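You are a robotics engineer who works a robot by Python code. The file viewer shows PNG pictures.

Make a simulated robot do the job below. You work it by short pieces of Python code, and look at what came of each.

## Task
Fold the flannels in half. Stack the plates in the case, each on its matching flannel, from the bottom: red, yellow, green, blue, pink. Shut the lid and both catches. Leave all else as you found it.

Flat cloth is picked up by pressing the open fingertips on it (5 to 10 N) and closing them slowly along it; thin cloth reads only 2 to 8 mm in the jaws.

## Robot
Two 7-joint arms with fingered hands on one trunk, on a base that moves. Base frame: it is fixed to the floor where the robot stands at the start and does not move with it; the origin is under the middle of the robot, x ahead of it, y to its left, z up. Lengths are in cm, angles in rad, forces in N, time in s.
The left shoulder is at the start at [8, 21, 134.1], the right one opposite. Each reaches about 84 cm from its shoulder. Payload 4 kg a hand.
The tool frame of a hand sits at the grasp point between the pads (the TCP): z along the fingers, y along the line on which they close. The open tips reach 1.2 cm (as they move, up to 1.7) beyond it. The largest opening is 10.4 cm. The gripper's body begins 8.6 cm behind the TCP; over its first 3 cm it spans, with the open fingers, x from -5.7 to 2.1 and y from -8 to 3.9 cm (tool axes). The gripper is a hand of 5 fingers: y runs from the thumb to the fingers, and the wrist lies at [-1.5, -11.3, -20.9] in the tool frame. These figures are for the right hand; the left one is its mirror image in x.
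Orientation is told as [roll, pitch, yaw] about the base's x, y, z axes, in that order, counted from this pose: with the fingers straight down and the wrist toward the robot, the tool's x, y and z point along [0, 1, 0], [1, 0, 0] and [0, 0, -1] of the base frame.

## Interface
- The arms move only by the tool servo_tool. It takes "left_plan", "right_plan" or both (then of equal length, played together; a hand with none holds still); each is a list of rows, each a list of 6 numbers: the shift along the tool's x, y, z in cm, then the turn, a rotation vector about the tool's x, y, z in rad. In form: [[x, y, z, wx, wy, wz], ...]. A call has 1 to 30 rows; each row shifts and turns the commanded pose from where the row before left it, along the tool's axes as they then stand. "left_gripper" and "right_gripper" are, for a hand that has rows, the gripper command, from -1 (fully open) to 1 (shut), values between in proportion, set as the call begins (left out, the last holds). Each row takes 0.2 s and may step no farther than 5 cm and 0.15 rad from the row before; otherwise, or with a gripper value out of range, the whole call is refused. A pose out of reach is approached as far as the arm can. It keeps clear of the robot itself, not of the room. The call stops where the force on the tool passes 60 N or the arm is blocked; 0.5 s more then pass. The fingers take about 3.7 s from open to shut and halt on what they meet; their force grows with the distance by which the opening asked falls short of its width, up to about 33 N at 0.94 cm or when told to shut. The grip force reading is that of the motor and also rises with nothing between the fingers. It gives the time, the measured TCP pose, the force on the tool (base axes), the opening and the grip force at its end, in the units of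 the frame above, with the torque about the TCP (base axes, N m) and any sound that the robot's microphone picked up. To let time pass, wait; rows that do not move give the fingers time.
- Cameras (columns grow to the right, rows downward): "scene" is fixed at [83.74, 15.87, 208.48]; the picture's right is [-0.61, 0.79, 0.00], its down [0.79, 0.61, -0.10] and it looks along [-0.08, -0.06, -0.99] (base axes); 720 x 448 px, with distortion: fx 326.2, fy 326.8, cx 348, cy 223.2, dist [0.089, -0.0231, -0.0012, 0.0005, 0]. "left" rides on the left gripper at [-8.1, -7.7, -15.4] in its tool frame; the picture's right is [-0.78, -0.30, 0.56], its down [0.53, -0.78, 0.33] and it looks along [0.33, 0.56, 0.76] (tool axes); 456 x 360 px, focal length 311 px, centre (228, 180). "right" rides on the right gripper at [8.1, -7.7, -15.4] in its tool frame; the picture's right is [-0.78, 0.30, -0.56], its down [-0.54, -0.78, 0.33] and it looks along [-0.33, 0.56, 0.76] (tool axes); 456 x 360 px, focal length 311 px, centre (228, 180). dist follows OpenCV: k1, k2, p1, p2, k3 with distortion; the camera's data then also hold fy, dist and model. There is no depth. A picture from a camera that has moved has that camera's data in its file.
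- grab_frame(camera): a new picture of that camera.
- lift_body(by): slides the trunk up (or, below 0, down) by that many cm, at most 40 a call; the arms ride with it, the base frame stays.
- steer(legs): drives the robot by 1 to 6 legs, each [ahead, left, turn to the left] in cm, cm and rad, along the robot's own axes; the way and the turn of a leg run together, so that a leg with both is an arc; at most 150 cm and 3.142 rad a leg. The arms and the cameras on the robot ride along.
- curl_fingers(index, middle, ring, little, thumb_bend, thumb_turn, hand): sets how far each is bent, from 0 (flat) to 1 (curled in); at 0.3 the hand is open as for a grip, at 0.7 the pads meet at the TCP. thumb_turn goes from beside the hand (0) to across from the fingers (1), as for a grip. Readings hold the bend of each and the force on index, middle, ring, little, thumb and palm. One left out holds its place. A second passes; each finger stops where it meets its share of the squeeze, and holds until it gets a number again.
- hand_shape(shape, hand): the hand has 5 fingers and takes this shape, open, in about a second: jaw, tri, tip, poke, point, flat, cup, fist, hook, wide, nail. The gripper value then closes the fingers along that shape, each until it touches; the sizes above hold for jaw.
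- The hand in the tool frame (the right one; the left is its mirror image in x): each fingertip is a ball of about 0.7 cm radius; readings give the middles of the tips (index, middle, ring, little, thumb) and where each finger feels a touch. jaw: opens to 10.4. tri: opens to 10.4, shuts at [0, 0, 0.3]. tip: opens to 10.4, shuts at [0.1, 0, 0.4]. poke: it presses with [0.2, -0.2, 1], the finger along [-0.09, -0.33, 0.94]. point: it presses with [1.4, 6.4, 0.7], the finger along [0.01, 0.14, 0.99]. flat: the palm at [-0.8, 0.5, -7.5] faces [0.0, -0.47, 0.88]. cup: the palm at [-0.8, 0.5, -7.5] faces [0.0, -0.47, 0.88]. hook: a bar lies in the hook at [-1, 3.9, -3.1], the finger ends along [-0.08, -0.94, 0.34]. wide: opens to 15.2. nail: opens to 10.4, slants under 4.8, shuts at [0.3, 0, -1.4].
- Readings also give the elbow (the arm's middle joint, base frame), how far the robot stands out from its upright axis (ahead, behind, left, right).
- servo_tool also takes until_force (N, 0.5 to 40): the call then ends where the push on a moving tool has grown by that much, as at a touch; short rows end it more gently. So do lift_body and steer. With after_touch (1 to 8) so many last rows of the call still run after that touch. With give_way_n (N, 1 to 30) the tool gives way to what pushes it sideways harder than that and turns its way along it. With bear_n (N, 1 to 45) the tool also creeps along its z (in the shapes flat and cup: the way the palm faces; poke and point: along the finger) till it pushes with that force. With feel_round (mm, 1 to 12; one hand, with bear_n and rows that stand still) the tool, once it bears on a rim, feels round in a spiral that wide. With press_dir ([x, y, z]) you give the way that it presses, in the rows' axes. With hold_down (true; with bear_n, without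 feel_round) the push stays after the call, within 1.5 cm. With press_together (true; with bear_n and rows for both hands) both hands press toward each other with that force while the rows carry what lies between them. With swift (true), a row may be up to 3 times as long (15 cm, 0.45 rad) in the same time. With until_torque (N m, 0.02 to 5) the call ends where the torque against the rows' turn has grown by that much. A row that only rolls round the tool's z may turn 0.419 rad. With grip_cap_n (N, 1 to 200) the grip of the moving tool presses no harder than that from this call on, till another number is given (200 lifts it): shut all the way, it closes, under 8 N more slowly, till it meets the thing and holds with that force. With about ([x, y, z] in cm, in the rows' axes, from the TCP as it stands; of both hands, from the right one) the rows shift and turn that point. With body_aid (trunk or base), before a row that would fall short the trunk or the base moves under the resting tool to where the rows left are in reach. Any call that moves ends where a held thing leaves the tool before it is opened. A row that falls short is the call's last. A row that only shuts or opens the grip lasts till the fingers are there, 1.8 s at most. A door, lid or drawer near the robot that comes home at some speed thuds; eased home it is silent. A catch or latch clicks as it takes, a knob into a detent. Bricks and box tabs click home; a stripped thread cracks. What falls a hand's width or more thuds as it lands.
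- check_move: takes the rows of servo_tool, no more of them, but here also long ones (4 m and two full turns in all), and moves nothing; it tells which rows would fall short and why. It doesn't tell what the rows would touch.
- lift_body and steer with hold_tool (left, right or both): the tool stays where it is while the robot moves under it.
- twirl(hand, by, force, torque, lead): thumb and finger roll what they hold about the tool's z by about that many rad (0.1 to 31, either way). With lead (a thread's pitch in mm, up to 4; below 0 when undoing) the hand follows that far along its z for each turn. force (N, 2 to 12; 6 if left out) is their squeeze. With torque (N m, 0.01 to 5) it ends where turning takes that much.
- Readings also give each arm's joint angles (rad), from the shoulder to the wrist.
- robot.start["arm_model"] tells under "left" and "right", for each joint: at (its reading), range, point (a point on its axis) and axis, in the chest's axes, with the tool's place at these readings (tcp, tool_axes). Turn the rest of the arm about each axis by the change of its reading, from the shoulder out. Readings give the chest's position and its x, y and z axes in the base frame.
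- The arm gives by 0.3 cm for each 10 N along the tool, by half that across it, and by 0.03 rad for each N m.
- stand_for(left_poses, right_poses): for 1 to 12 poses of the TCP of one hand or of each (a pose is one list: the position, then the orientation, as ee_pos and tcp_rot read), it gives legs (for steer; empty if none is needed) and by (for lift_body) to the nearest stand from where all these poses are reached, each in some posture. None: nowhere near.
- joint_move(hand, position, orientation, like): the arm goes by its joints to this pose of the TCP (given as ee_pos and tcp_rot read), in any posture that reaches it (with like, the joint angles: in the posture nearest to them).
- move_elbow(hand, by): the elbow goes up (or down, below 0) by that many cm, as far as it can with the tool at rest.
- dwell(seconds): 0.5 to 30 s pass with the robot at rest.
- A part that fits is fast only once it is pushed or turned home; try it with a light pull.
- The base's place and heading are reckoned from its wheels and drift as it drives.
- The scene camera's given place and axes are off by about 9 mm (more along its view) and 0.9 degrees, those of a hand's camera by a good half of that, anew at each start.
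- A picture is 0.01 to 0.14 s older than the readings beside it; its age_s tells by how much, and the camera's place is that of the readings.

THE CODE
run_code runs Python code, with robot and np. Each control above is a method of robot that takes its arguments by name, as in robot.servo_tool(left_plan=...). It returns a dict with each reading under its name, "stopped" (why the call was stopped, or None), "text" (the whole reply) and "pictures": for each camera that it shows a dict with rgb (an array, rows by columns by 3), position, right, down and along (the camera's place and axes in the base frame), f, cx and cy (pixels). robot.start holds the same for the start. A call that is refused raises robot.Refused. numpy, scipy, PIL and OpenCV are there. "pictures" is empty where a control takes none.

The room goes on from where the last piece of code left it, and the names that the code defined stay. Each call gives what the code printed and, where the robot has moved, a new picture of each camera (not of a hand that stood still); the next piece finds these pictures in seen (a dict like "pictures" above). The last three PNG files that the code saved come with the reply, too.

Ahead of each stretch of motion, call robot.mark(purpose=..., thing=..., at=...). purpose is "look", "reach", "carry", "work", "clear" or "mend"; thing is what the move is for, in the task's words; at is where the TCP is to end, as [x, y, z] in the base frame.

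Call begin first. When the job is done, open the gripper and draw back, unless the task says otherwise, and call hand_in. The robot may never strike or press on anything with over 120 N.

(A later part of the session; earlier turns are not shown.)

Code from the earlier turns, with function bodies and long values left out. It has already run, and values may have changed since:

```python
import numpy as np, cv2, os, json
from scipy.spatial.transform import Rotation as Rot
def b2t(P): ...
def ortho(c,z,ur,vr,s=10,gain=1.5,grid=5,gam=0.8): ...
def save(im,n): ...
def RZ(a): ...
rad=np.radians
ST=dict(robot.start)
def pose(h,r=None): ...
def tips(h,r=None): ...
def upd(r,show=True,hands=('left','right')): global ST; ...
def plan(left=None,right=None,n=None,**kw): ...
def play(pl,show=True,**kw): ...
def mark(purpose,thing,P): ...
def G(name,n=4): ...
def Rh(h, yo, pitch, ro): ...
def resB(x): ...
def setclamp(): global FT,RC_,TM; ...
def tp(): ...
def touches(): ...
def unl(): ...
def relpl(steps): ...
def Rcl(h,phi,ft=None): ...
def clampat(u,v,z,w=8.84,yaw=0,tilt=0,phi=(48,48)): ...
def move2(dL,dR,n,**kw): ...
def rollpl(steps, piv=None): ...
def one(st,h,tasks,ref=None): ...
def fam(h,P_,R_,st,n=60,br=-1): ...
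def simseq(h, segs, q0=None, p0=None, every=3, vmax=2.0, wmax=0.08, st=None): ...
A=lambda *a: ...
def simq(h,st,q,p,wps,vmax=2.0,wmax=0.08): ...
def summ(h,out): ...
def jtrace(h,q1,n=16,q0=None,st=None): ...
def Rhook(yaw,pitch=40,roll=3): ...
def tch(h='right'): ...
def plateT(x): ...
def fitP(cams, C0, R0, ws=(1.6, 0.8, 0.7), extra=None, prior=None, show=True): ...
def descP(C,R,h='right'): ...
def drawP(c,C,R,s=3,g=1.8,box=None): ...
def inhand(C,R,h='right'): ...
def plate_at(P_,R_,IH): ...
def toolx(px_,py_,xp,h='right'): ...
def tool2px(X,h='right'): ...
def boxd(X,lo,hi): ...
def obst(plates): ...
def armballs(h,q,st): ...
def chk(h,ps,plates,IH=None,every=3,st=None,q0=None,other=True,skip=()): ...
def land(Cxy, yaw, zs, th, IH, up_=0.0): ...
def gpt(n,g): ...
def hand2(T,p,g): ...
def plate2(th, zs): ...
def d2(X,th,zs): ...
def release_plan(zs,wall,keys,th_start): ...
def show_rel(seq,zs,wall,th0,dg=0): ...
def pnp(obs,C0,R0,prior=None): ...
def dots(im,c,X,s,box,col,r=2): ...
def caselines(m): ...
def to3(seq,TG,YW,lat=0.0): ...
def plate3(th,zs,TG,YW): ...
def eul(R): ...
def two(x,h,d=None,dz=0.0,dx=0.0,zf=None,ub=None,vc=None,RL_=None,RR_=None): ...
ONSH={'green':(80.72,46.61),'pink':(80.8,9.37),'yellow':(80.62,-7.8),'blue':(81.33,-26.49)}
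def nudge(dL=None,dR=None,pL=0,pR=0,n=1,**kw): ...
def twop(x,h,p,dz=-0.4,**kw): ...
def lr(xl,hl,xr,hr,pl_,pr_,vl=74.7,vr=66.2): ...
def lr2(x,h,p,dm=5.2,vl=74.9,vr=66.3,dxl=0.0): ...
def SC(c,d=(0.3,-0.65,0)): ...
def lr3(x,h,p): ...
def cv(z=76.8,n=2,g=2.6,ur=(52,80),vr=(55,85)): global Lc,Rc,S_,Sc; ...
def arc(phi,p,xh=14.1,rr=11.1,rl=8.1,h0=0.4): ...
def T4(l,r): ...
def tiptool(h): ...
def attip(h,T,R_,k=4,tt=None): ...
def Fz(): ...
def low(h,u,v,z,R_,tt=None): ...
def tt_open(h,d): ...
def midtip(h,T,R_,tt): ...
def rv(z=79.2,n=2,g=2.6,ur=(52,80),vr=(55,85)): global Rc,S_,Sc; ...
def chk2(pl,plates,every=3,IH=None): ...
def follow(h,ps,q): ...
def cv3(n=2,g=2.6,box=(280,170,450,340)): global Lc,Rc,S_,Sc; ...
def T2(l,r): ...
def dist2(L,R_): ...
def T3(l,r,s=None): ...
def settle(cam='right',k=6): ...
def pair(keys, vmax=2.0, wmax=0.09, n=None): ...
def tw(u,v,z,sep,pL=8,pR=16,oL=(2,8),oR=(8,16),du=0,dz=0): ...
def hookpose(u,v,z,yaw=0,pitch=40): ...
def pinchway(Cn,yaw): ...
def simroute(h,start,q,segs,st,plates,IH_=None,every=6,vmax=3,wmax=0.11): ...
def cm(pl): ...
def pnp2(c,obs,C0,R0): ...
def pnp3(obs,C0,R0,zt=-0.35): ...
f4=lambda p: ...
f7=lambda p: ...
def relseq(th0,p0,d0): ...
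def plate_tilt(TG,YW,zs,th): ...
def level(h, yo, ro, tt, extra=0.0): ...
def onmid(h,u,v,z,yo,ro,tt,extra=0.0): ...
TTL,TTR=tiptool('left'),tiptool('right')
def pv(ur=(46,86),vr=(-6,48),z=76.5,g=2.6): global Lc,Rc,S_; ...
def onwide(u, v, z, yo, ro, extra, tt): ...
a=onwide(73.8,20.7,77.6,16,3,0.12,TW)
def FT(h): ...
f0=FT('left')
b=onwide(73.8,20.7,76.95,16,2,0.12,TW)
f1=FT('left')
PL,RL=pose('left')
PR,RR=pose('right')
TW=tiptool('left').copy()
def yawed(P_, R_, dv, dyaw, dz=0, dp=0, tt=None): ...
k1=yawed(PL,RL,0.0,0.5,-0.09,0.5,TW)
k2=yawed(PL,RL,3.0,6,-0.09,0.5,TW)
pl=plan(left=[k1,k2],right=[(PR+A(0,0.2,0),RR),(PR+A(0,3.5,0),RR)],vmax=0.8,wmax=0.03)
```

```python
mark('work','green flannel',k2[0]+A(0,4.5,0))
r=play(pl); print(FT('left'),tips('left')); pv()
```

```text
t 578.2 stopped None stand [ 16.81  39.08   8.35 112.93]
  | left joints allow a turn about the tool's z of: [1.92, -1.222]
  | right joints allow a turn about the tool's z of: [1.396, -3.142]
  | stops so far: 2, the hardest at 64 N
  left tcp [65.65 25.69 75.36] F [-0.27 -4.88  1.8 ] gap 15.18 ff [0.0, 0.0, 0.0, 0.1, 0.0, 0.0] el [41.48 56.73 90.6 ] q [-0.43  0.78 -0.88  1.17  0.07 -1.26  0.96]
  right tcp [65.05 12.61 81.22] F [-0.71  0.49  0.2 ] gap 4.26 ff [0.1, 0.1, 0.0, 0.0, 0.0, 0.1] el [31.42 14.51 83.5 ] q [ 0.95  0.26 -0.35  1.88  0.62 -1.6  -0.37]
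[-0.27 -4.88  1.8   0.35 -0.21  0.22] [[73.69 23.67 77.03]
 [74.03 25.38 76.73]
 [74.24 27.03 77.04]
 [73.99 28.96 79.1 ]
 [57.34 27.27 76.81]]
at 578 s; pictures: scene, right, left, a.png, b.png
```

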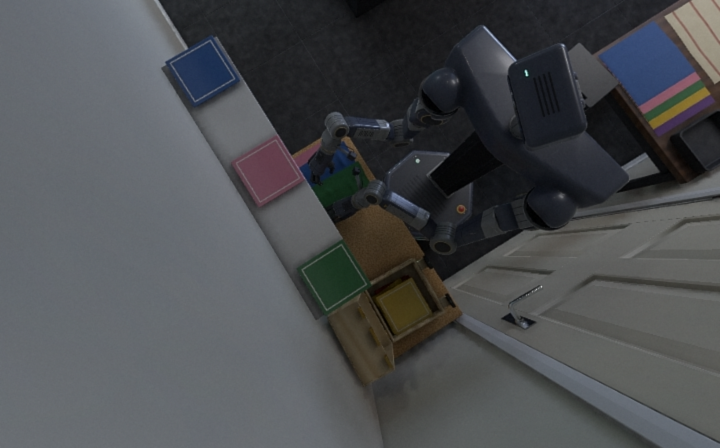

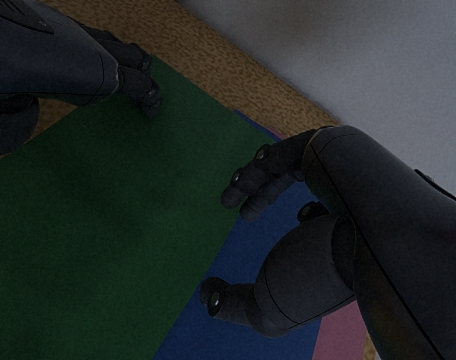

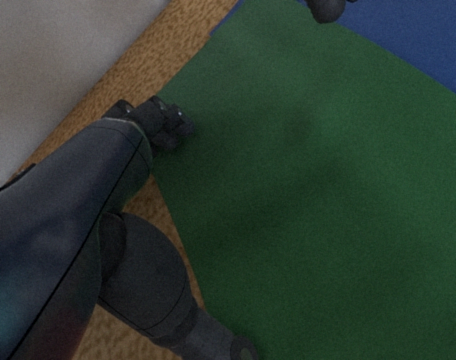

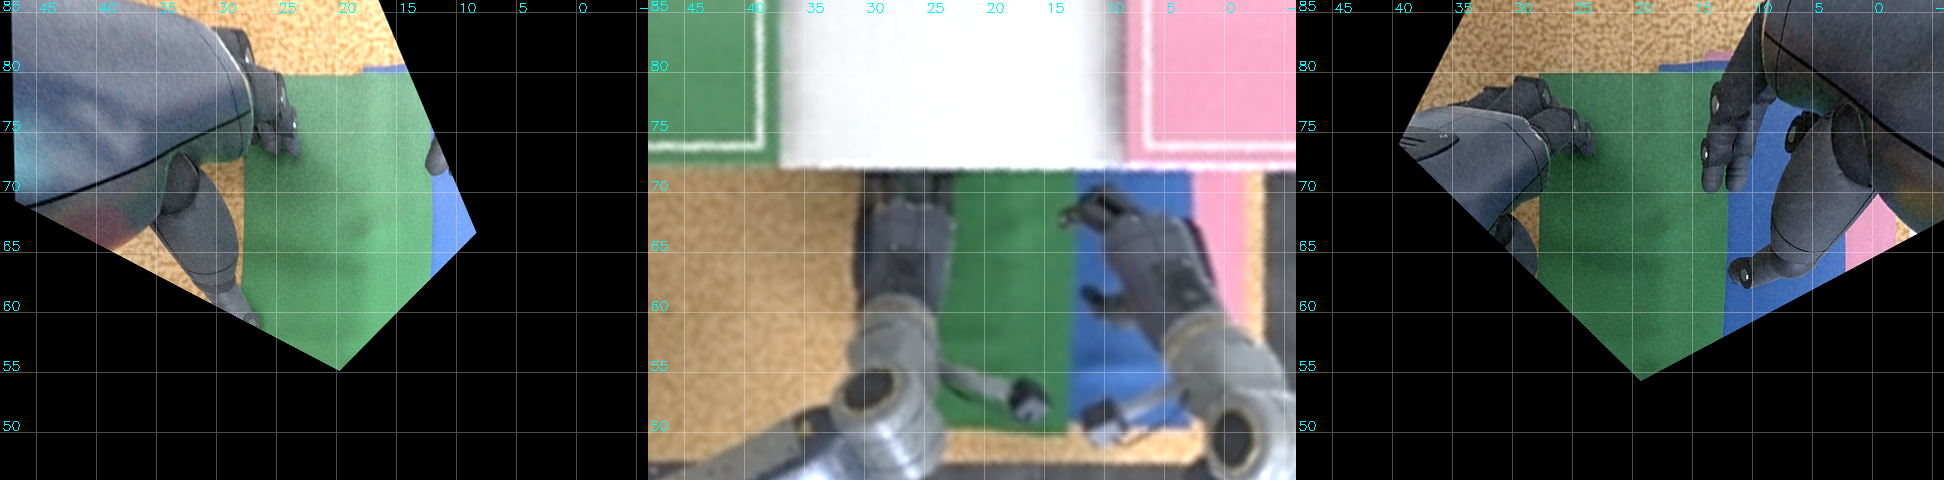

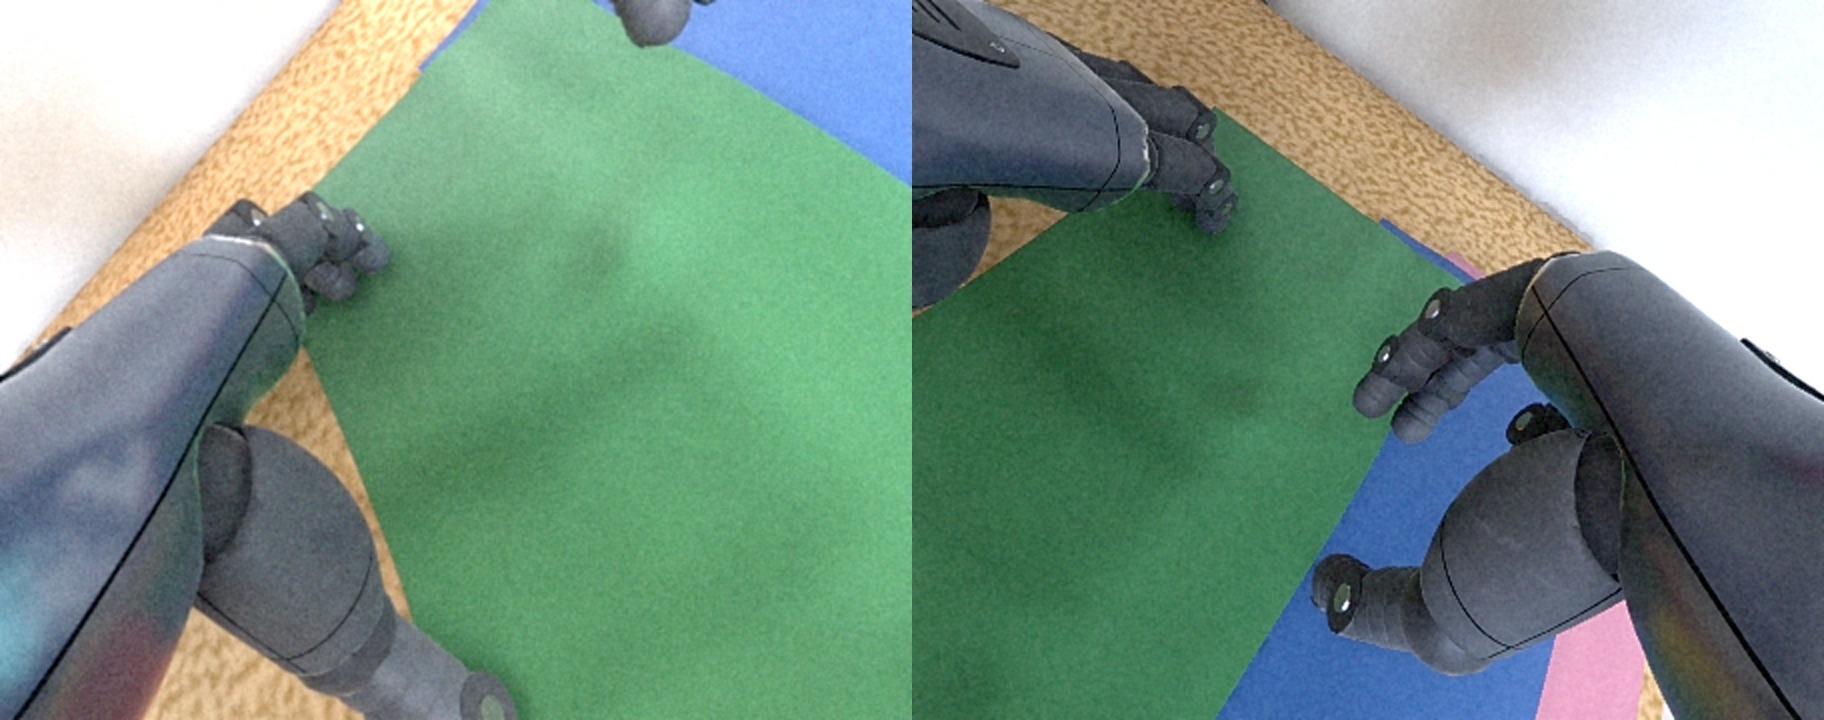

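```python
PL,RL=pose('left'); TW=tiptool('left').copy()
def aboutmid(P_,R_,dyaw,dp,dz=0):
    m=P_+R_@TW[1]; R2=RZ(rad(dyaw))@R_@Rot.from_rotvec([-rad(dp),0,0]).as_matrix()
    return (m+A(0,0,dz)-R2@TW[1],R2)
k1=aboutmid(PL,RL,6,-0.2); k2=aboutmid(PL,RL,6.2,0.4)
for k in (k1,k2): print((k[0]+TW@k[1].T)[[1,4]].round(2))
r=play(plan(left=[k1,k2],wmax=0.05),show=False); f1=FT('left'); print(f1,tips('left')[[1,4]])
PL,RL=pose('left'); r=play({'left':[aboutmid(PL,RL,0,0.7)]},show=False); f2=FT('left'); print(f2,f2-f1,tips('left')[[1,4]])
```

```text
[[74.03 25.38 76.73]
 [57.24 25.51 76.87]]
[[74.03 25.38 76.73]
 [57.24 25.45 76.69]]
[ 1.62  1.11  6.9   0.33  0.66 -0.23] [[73.99 25.38 76.83]
 [57.39 26.14 76.78]]
[ 2.58  0.82  7.7   0.41  0.77 -0.29] [ 0.96 -0.3   0.8   0.09  0.12 -0.06] [[74.05 25.53 76.78]
 [57.44 25.79 76.74]]
at 580 s; pictures: scene, left
```

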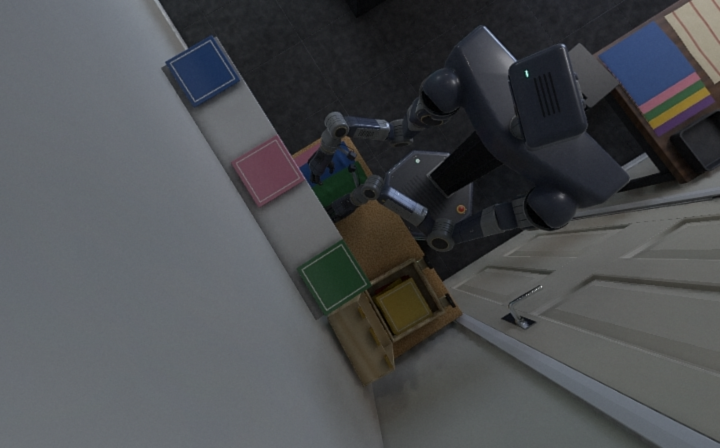

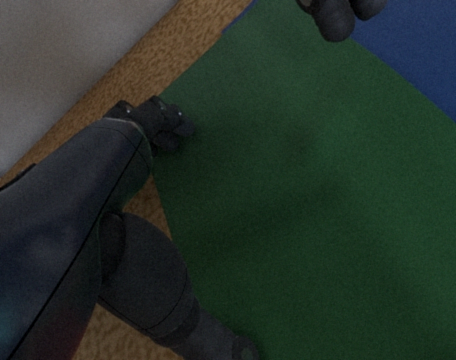

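```python
PL,RL=pose('left'); PR,RR=pose('right')
mark('work','green flannel',PL+A(0,7.3,0))
pl=plan(left=[(PL+A(0,0.3,-0.08),RL),(PL+A(0,3.5,-0.08),RL)],right=[(PR+A(0,0.3,0),RR),(PR+A(0,3.5,0),RR)],vmax=0.9)
print(cm(pl)[0]); r=play(pl); print(FT('left'),tips('left')[[1,4]]); pv()
```

```text
every row is in reach
t 581.7 stopped None stand [ 16.81  39.08   8.35 112.93]
  | left joints allow a turn about the tool's z of: [2.094, -1.396]
  | right joints allow a turn about the tool's z of: [1.396, -3.316]
  | stops so far: 2, the hardest at 64 N
  left tcp [65.64 28.01 75.31] F [ 1.47 -7.65  7.1 ] gap 15.18 ff [0.1, 0.0, 0.1, 0.0, 0.8, 0.0] el [40.57 57.46 89.7 ] q [-0.4   0.73 -0.87  1.22 -0.01 -1.33  1.04]
  right tcp [65.06 16.14 81.22] F [-0.89  0.42 -0.5 ] gap 4.26 ff [0.0, 0.0, 0.0, 0.0, 0.0, 0.1] el [30.72 15.53 83.3 ] q [ 0.88  0.22 -0.39  1.94  0.56 -1.57 -0.28]
[ 1.47 -7.65  7.1   0.44  0.52  0.31] [[74.09 28.56 76.7 ]
 [57.24 28.37 76.72]]
at 582 s; pictures: scene, right, left, a.png, b.png
```

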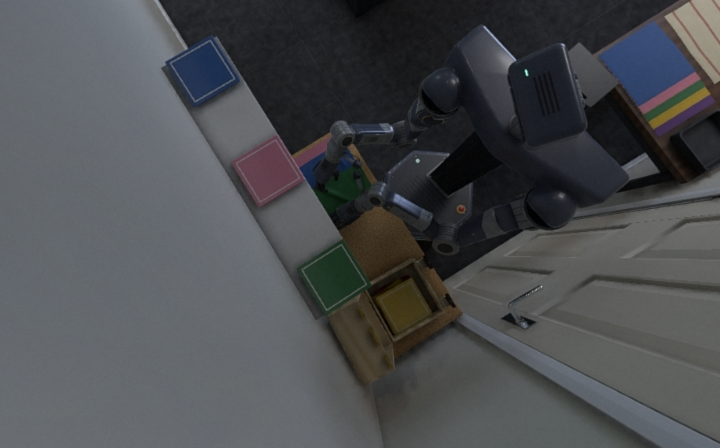

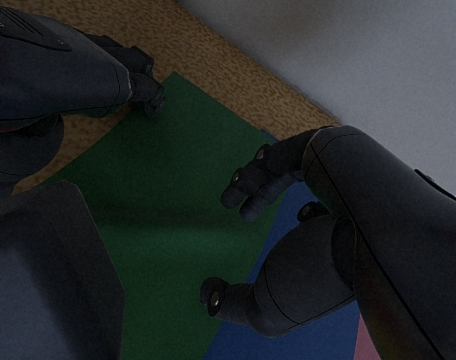

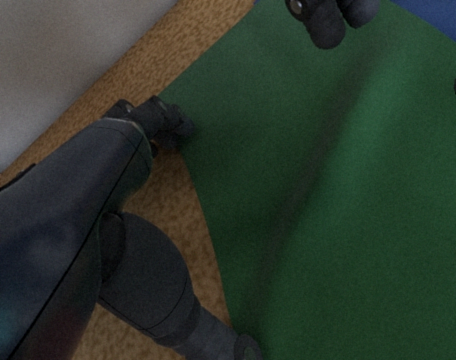

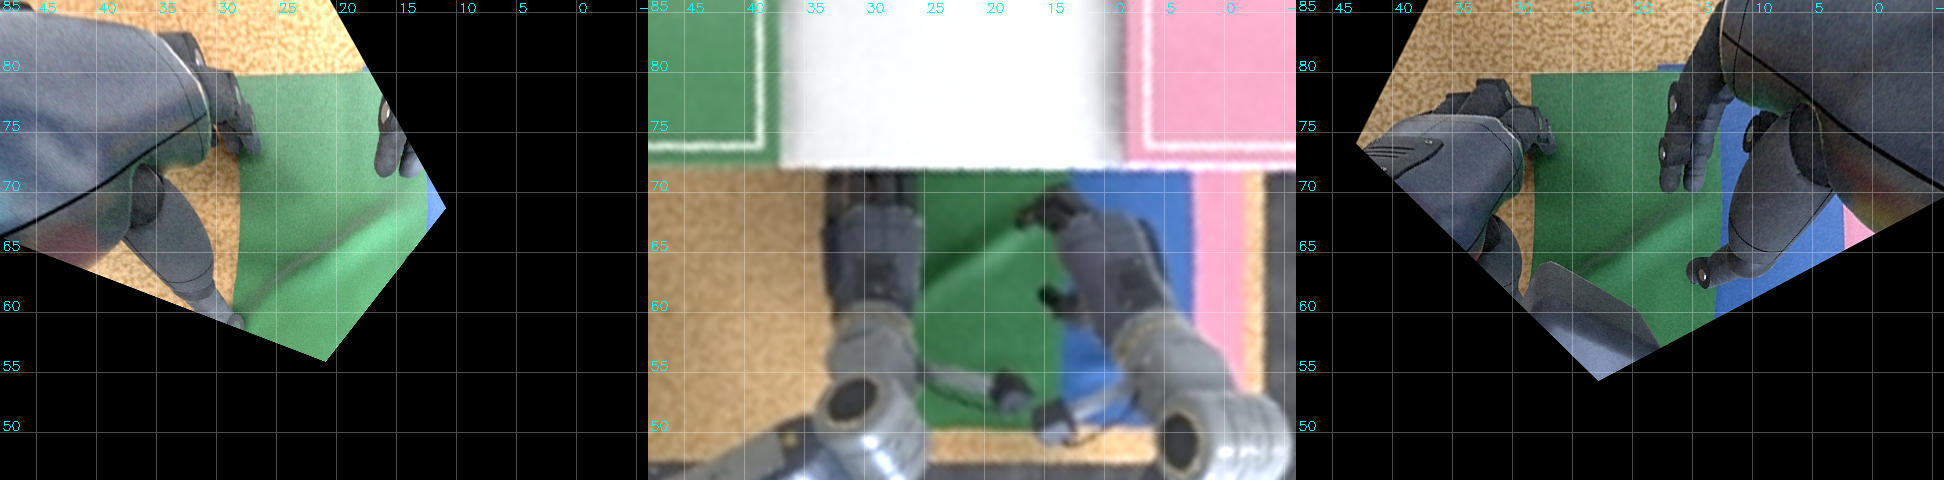

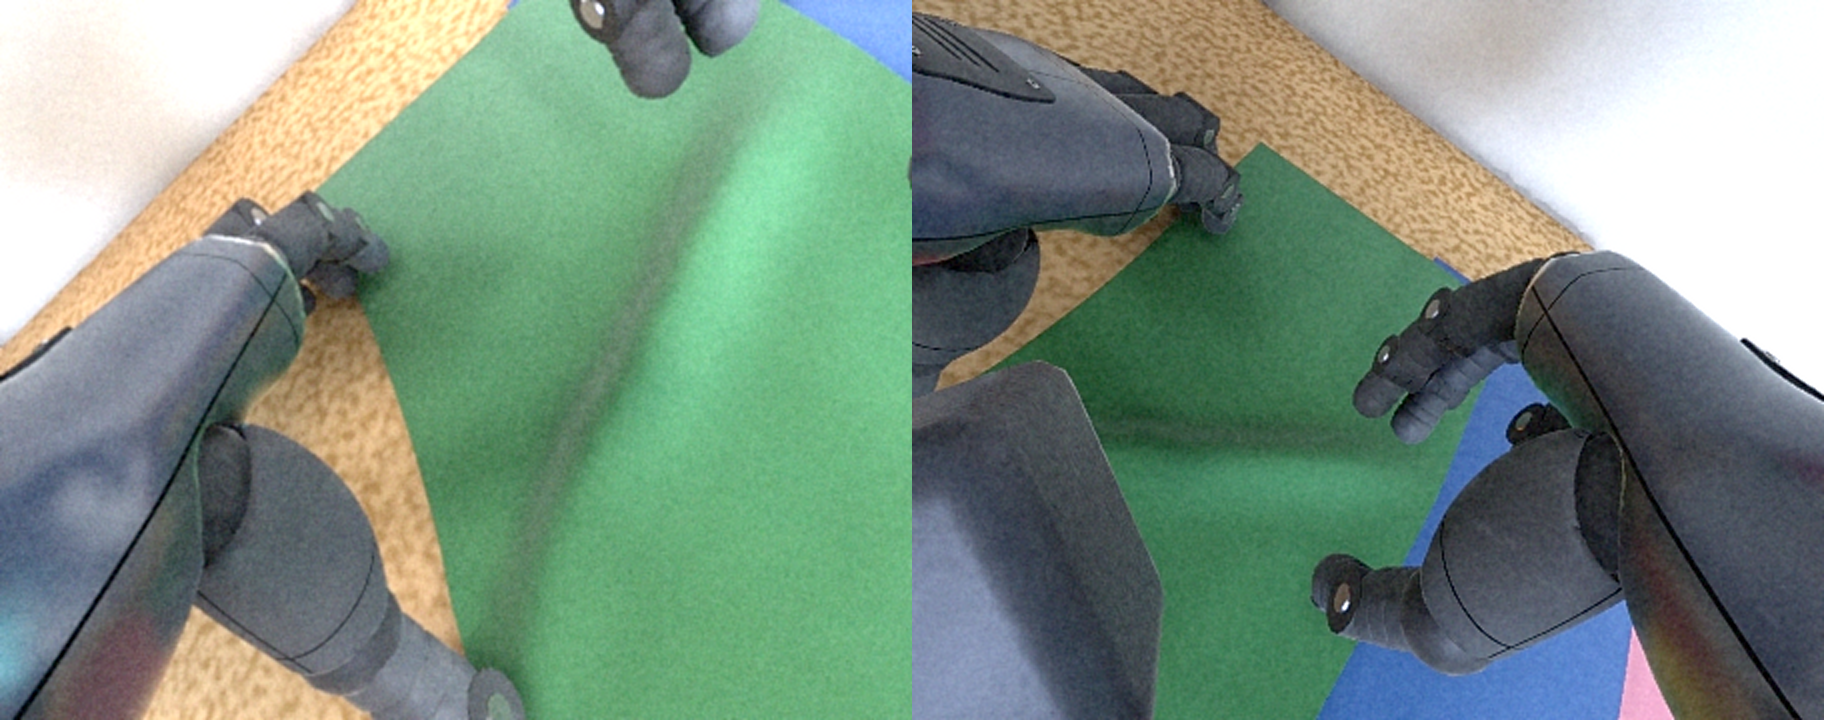

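```python
PL,RL=pose('left'); PR,RR=pose('right'); print(dist2((PL,RL),(PR,RR)))
R2=RZ(rad(-4))@RL@Rot.from_rotvec([rad(0.8),0,0]).as_matrix()
mark('mend','green flannel',PL+A(0,-2.6,0))
pl={'left':[(PL+A(0,-0.3,0.6),RL),(PL+A(0,-1.0,0.9),R2),(PL+A(0,-2.6,0.8),R2),(PL+A(0,-2.9,0.4),R2),(PL+A(0,-2.9,0.0),R2)],
    'right':[(PR+A(0,-d,0),RR) for d in (0.7,2,3.5,4.2,4.4)]}
print(cm(pl)[0]); print(chk2(pl,ONSH,30)); print((pl['left'][-1][0]+TW@R2.T)[[1,4]])
r=play(pl); print(FT('left'),tips('left')[[1,4]])
```

```text
(np.float64(2.578538958925339), np.float64(36.33545675405503))
every row is in reach
 0  l [65.6 27.7 75.9] q[-0.4  0.8 -0.9  1.2  0.  -1.3  1. ] 0.2 table#8 r [65.1 15.4 81.2] q[ 0.9  0.2 -0.4  1.9  0.6 -1.6 -0.3] 3.7 table#11 | apart 2.2
 1  l [65.6 27.  76.2] q[-0.4  0.8 -0.9  1.2  0.1 -1.3  1. ] 0.4 table#8 r [65.1 14.1 81.2] q[ 0.9  0.3 -0.4  1.9  0.6 -1.6 -0.3] 3.7 table#11 | apart 2.3
 2  l [65.6 25.4 76.1] q[-0.5  0.8 -0.9  1.1  0.1 -1.3  1. ] 0.3 table#8 r [65.1 12.6 81.2] q[ 0.9  0.3 -0.3  1.9  0.6 -1.6 -0.4] 3.7 table#11 | apart 2.4
 3  l [65.6 25.1 75.7] q[-0.5  0.8 -0.9  1.1  0.1 -1.3  1. ] -0.1 table#8 r [65.1 11.9 81.2] q[ 1.   0.3 -0.3  1.8  0.6 -1.6 -0.4] 3.7 table#11 | apart 2.9
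 4  l [65.6 25.1 75.3] q[-0.5  0.8 -0.9  1.1  0.1 -1.3  1. ] -0.5 table#8 r [65.1 11.7 81.2] q[ 1.   0.3 -0.3  1.8  0.6 -1.6 -0.4] 3.7 table#11 | apart 3.3
-0.5186021383379966
[[74.04 25.19 76.64]
 [57.28 26.3  76.8 ]]
t 583.3 stopped None stand [ 16.82  39.09   8.35 112.92]
  | left joints allow a turn about the tool's z of: [1.92, -1.222]
  | right joints allow a turn about the tool's z of: [1.396, -3.142]
  | stops so far: 2, the hardest at 64 N
  left tcp [65.78 25.46 75.3 ] F [0.79 1.35 8.2 ] gap 15.2 ff [0.1, 0.0, 0.0, 0.0, 0.1, 0.0] el [41.35 55.95 90.7 ] q [-0.46  0.78 -0.85  1.14  0.04 -1.28  1.  ]
  right tcp [65.06 11.76 81.2 ] F [0.3  0.96 0.7 ] gap 4.26 ff [0.1, 0.0, 0.1, 0.0, 0.1, 0.1] el [31.57 13.82 83.6 ] q [ 1.    0.28 -0.38  1.86  0.64 -1.6  -0.38]
[0.79 1.35 8.2  0.35 0.4  0.13] [[74.17 25.4  76.62]
 [57.5  26.82 76.69]]
at 583 s; pictures: scene, right, left
```

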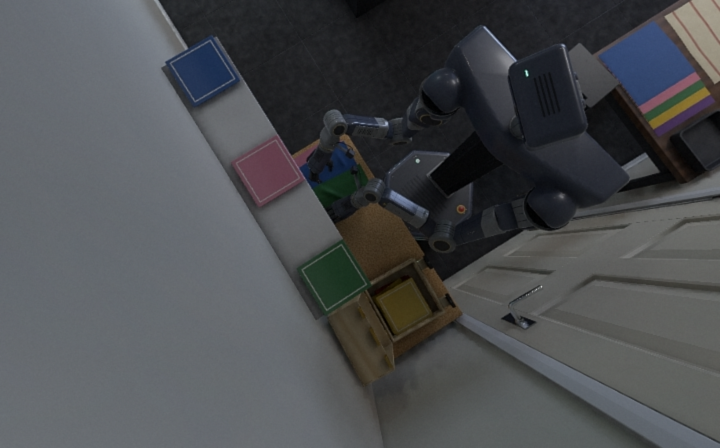

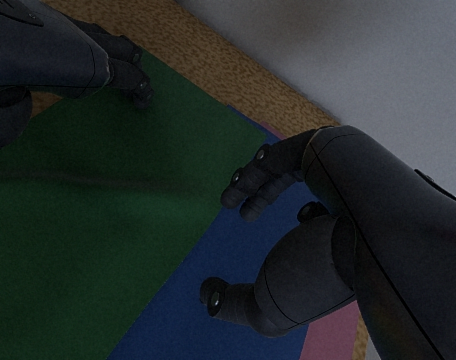

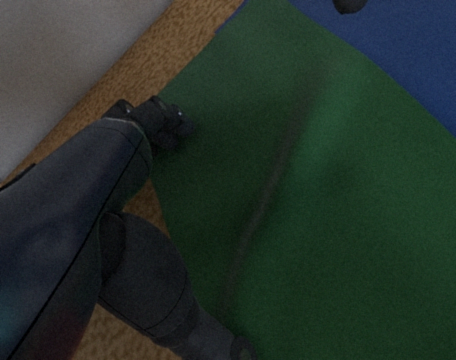

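```python
PL,RL=pose('left'); TW=tiptool('left').copy()
k2=yawed(PL,RL,2.4,4.5,0,0,TW)
mark('work','green flannel',PL+A(0,5.6,0))
pl=plan(left=[k2],vmax=0.8,wmax=0.03); print(cm(pl)[0])
r=play(pl); print(FT('left'),tips('left')[[1,4]]); pv()
```

```text
every row is in reach
t 585.0 stopped None stand [ 16.81  39.08   8.35 112.91]
  | left joints allow a turn about the tool's z of: [2.094, -1.222]
  | stops so far: 2, the hardest at 64 N
  left tcp [65.74 28.23 75.31] F [-0.48 -6.97  7.8 ] gap 15.2 ff [0.0, 0.1, 0.0, 0.1, 0.0, 0.1] el [40.52 57.34 89.7 ] q [-0.41  0.73 -0.85  1.22 -0.01 -1.34  1.03]
[-0.48 -6.97  7.8   0.67 -0.05  0.23] [[74.14 28.9  76.82]
 [57.36 28.84 76.85]]
at 585 s; pictures: scene, left, a.png, b.png
```

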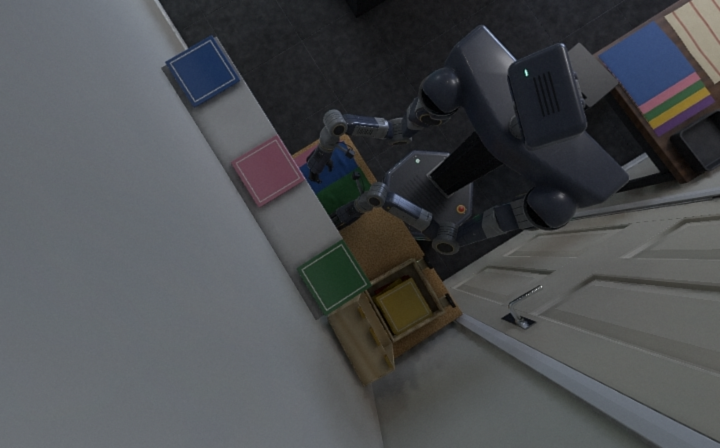

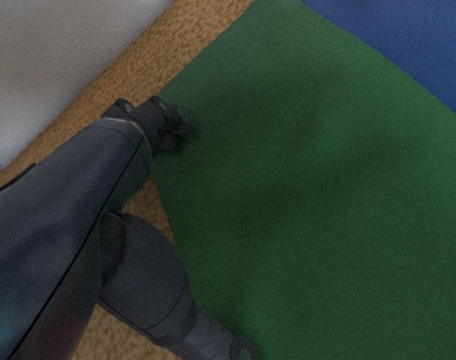

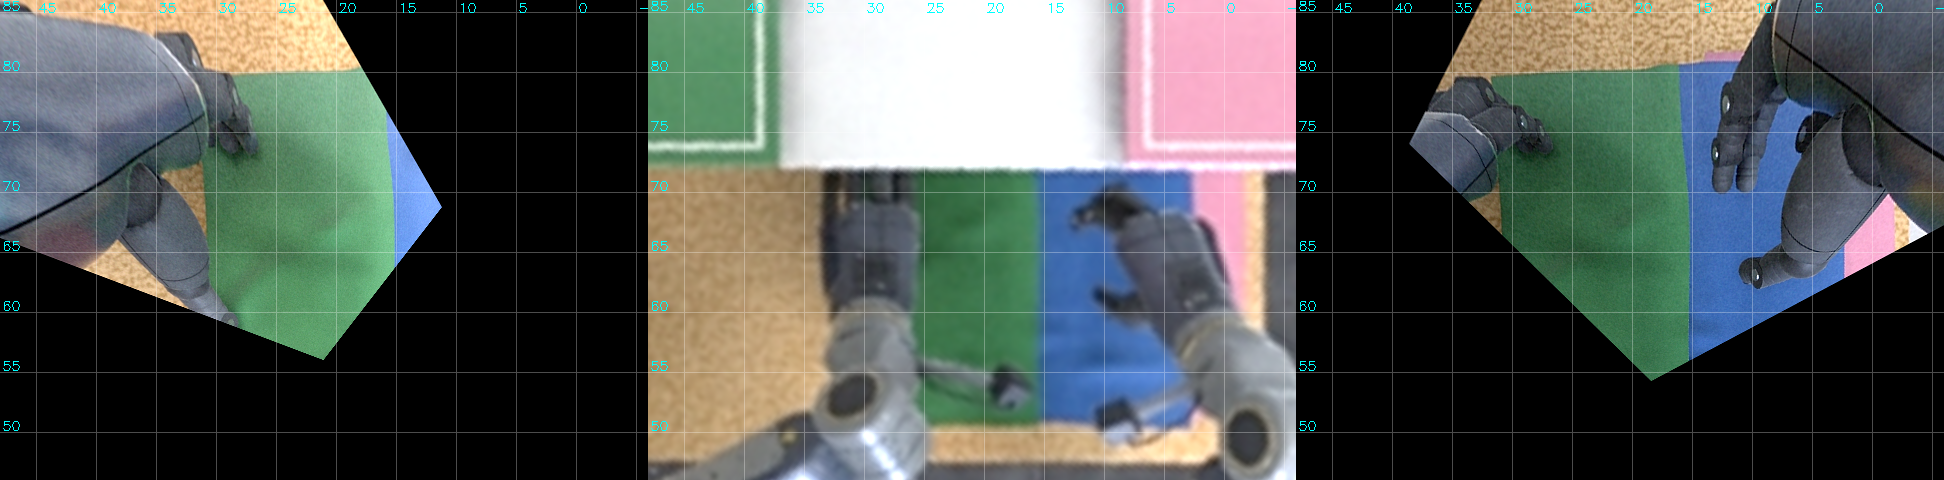

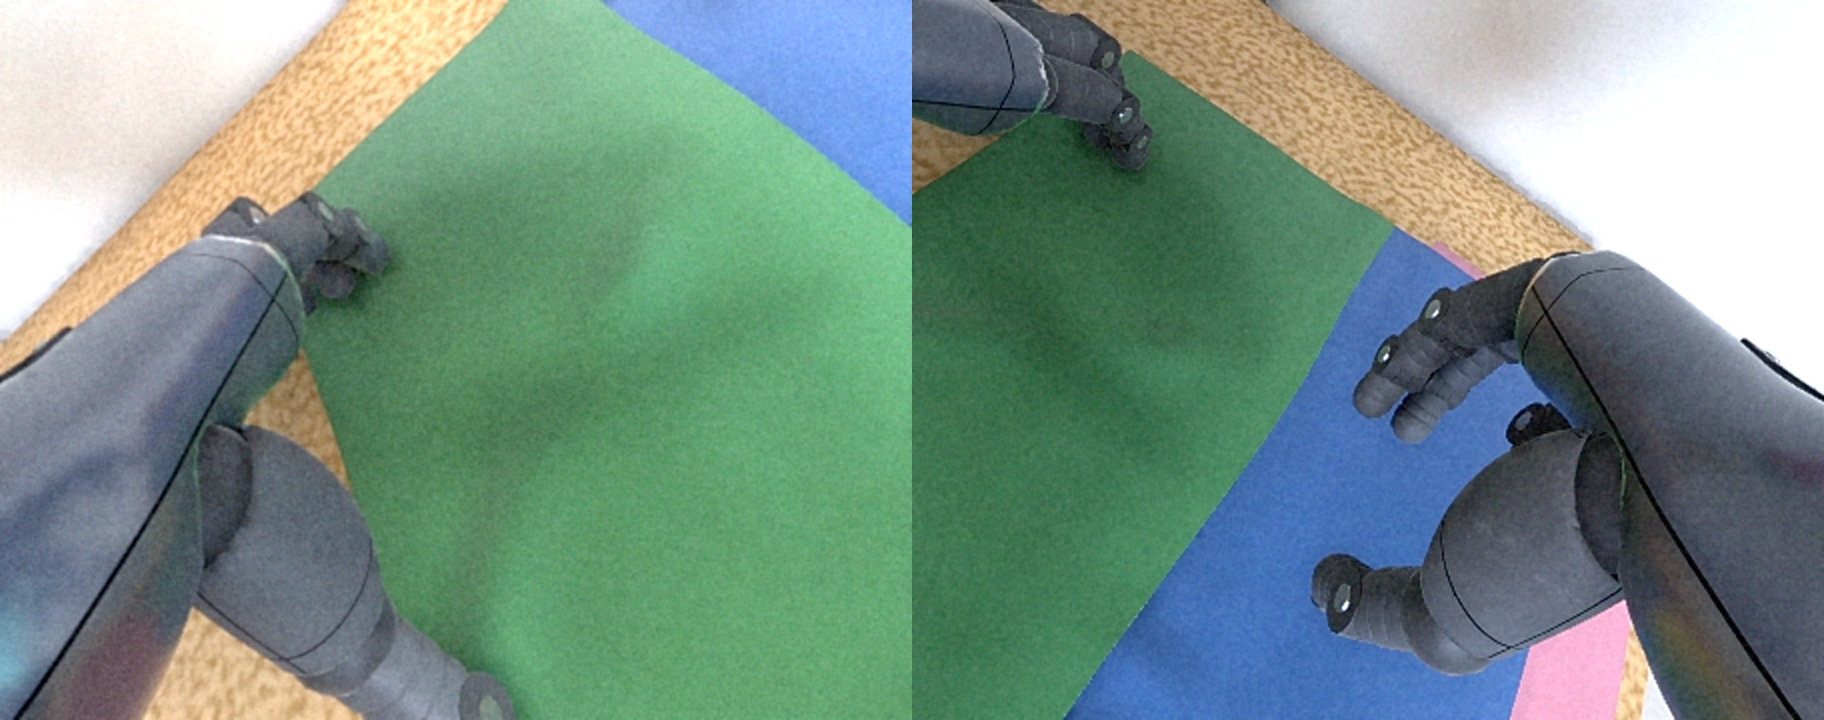

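```python
PL,RL=pose('left'); PR,RR=pose('right')
k2=yawed(PL,RL,4.3,-2,0,0,TW)
pl=plan(left=[k2],right=[(PR+A(0,6.5,-0.5),RR)],vmax=1.2,wmax=0.03); print(cm(pl)[0]); w=chk2(pl,ONSH,30)
if dist2(pl['left'][-1],pl['right'][-1])[0]>2:
    r=play(pl); print(FT('left'),tips('left')[[1,4]]); pv()
```

```text
every row is in reach
 0  l [65.7 28.5 75.3] q[-0.4  0.7 -0.8  1.2  0.  -1.3  1. ] -0.3 table#8 r [65.1 12.1 81.2] q[ 1.   0.3 -0.4  1.8  0.6 -1.6 -0.4] 3.6 table#11 | apart 4.8
 1  l [65.7 28.9 75.3] q[-0.4  0.7 -0.8  1.2  0.  -1.3  1. ] -0.3 table#8 r [65.1 12.9 81.1] q[ 1.   0.3 -0.4  1.9  0.6 -1.6 -0.4] 3.5 table#11 | apart 4.6
 2  l [65.7 29.6 75.3] q[-0.4  0.7 -0.8  1.2  0.  -1.3  1. ] -0.3 table#8 r [65.1 13.9 81. ] q[ 1.   0.3 -0.4  1.9  0.6 -1.6 -0.3] 3.5 table#11 | apart 4.3
 3  l [65.7 30.2 75.3] q[-0.4  0.7 -0.9  1.2  0.  -1.3  1. ] -0.3 table#8 r [65.1 15.  80.9] q[ 0.9  0.2 -0.4  1.9  0.6 -1.6 -0.3] 3.4 table#11 | apart 4.0
 4  l [65.7 30.9 75.3] q[-0.3  0.7 -0.9  1.3  0.  -1.3  1. ] -0.3 table#8 r [65.1 16.  80.9] q[ 0.9  0.2 -0.4  1.9  0.6 -1.5 -0.3] 3.3 table#11 | apart 3.7
 5  l [65.7 31.5 75.3] q[-0.3  0.7 -0.9  1.3  0.  -1.3  0.9] -0.3 table#8 r [65.1 17.1 80.8] q[ 0.9  0.2 -0.4  1.9  0.5 -1.5 -0.3] 3.2 table#11 | apart 3.4
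 6  l [65.7 32.  75.3] q[-0.3  0.7 -0.9  1.3  0.  -1.3  0.9] -0.3 table#8 r [65.1 17.9 80.7] q[ 0.9  0.2 -0.5  1.9  0.5 -1.5 -0.2] 3.2 table#11 | apart 3.2
 7  l [65.7 32.2 75.3] q[-0.3  0.7 -0.9  1.3  0.  -1.3  0.9] -0.3 table#8 r [65.1 18.2 80.7] q[ 0.9  0.2 -0.5  1.9  0.5 -1.5 -0.2] 3.1 table#11 | apart 3.1
t 587.1 stopped None stand [ 16.81  39.08   8.35 112.92]
  | left joints allow a turn about the tool's z of: [2.269, -1.571]
  | right joints allow a turn about the tool's z of: [1.396, -3.316]
  | stops so far: 2, the hardest at 64 N
  left tcp [65.73 32.15 75.34] F [-1.18 -7.97  7.7 ] gap 15.18 ff [0.0, 0.0, 0.0, 0.0, 0.3, 0.0] el [39.15 60.45 88.4 ] q [-0.26  0.66 -0.89  1.35  0.   -1.33  0.92]
  right tcp [65.04 18.24 80.66] F [0.38 0.13 0.3 ] gap 4.26 ff [0.0, 0.0, 0.0, 0.0, 0.0, 0.0] el [30.01 16.02 83.1 ] q [ 0.88  0.19 -0.46  1.95  0.52 -1.52 -0.24]
[-1.18 -7.97  7.7   0.73 -0.03  0.43] [[74.08 32.45 76.72]
 [57.36 32.96 76.73]]
at 587 s; pictures: scene, right, left, a.png, b.png
```

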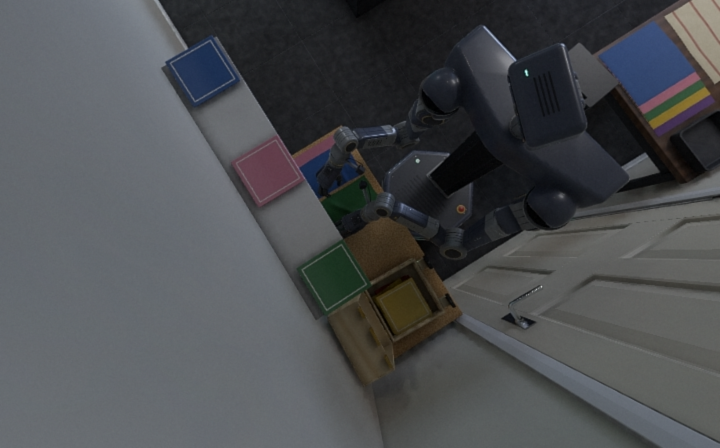

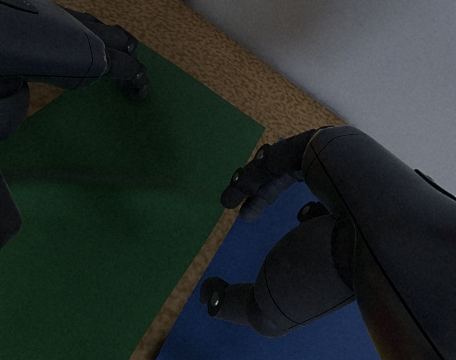

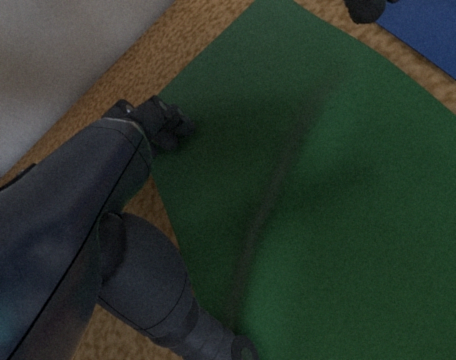

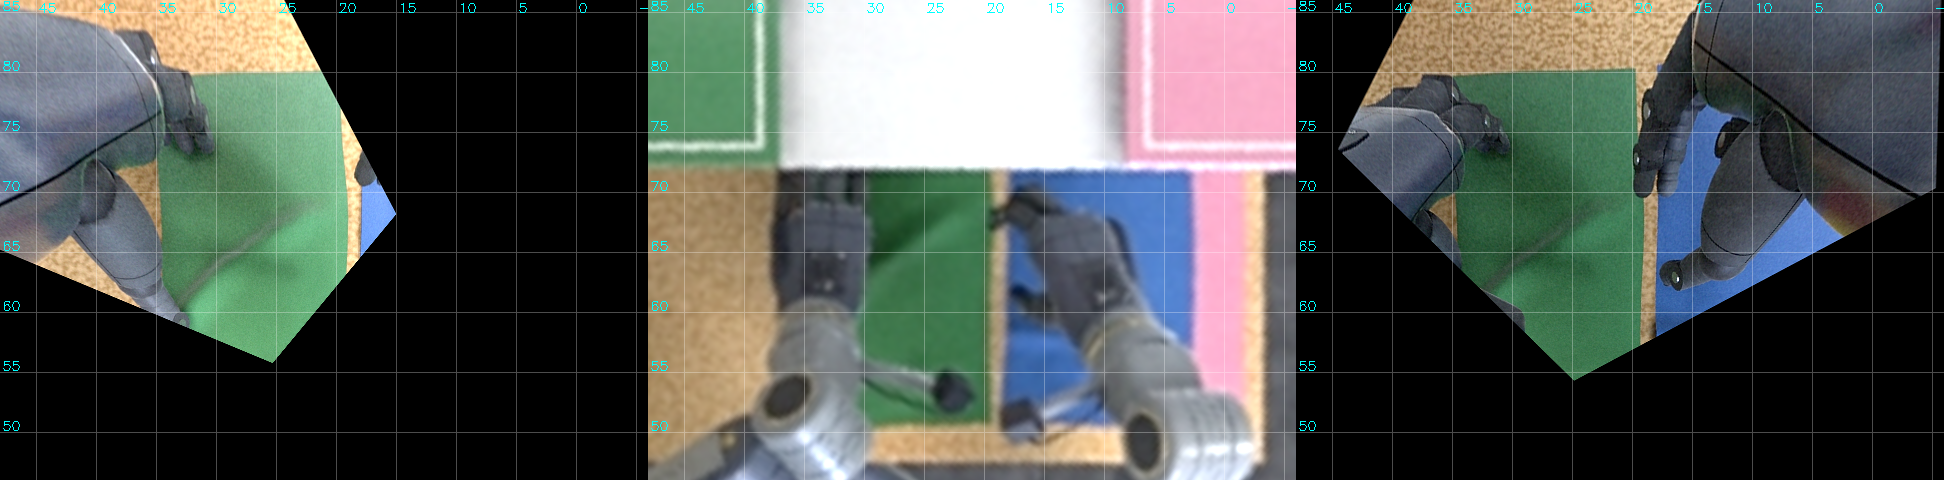

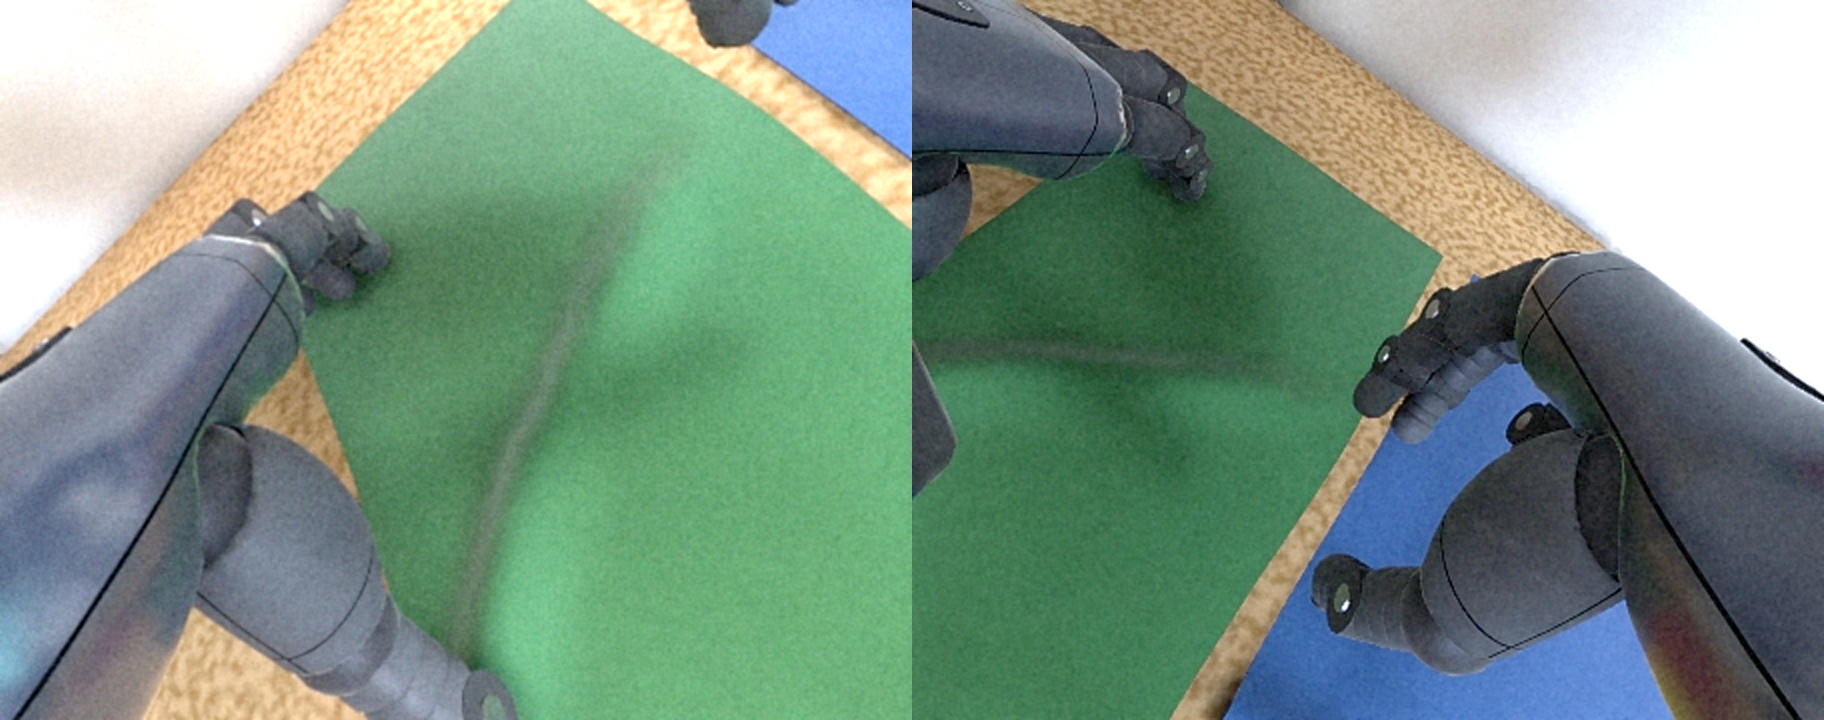

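```python
mark('reach','green flannel',A(64.7,32.9,77.4))
PL,RL=pose('left'); PR,RR=pose('right')
r=play(plan(left=[(PL+A(0,-0.1,1.0),RL),(PL+A(-0.4,0.3,4.0),Rh('left',10,2,9))],vmax=2,wmax=0.08),show=False)
r=robot.hand_shape(shape='tri',hand='left'); upd(r,False)
print(tips('left'))
a=onmid('left',64.7,33.0,78.6,10,12,TTL,-0.05); b=onmid('right',65.2,21.0,78.6,10,12,TTR,-0.05)
pl=plan(left=[a],right=[b],n=9,vmax=2)
print(cm(pl)[0]); w=chk2(pl,ONSH,4)
```

```text
[[70.94 30.9  78.95]
 [71.38 32.62 78.59]
 [65.13 36.1  83.72]
 [65.07 37.41 83.81]
 [59.42 33.83 78.58]]
every row is in reach
 0  l [65.3 32.8 78.9] q[-0.2  0.6 -0.8  1.5  0.1 -1.3  0.8] 1.5 table#11 r [65.1 18.4 80.6] q[ 0.9  0.2 -0.5  1.9  0.5 -1.5 -0.2] 3.1 table#8 | apart 3.4
 4  l [65.  32.9 79. ] q[-0.1  0.6 -0.8  1.5  0.1 -1.3  0.8] 1.5 table#8 r [65.2 19.8 79.8] q[ 0.9  0.2 -0.5  1.9  0.5 -1.5 -0.2] 2.2 table#8 | apart 2.3
 8  l [64.7 33.  79.1] q[-0.1  0.6 -0.8  1.5  0.1 -1.3  0.8] 1.6 table#8 r [65.3 21.  79.1] q[ 0.8  0.2 -0.5  1.9  0.5 -1.4 -0.2] 1.5 table#8 | apart 1.6
at 589 s; pictures: scene, left
```

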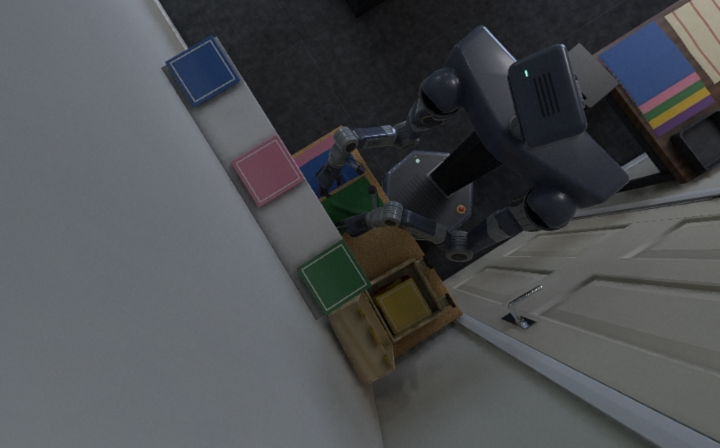

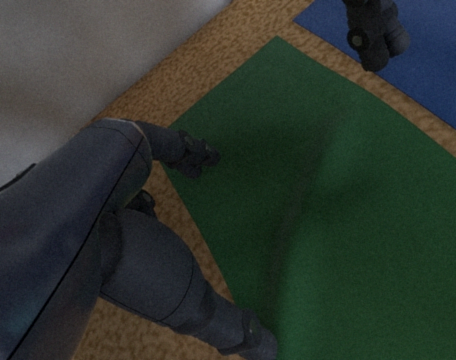

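```python
r=play(pl,left_gripper=0.15,right_gripper=0.15); print(tips('left')[[0,1,4]],tips('right')[[0,1,4]]); print(FT('left'),FT('right'))
Rc=G('right',3);Lc=G('left',3);S_=G('scene',5)
save(np.hstack([ortho(c,76.35,(46,84),(12,42),20,2.6) for c in (Lc,S_,Rc)]),'a.png')
```

```text
t 591.4 stopped None stand [ 16.81  39.08   8.35 112.92]
  | left joints allow a turn about the tool's z of: [2.618, -2.443]
  | right joints allow a turn about the tool's z of: [1.396, -3.316]
  | stops so far: 2, the hardest at 64 N
  left tcp [64.71 32.96 79.07] F [ 0.94 -2.64 -0.8 ] gap 4.35 ff [0.0, 0.1, 0.1, 0.0, 0.0, 0.1] el [36.83 62.69 87.  ] q [-0.12  0.57 -0.84  1.55  0.14 -1.27  0.77]
  right tcp [65.33 21.   79.13] F [0.05 0.76 0.3 ] gap 4.26 ff [0.0, 0.0, 0.0, 0.1, 0.1, 0.1] el [29.12 16.97 83.  ] q [ 0.83  0.14 -0.5   1.94  0.45 -1.45 -0.18]
[[67.45 31.64 78.92]
 [67.73 33.23 78.56]
 [61.77 33.43 78.62]] [[68.09 22.3  78.95]
 [68.38 20.67 78.65]
 [62.28 20.54 78.69]]
[ 0.94 -2.64 -0.8   0.32 -0.   -0.07] [ 0.05  0.76  0.3  -0.31  0.01  0.12]
at 591 s; pictures: scene, right, left, a.png
```

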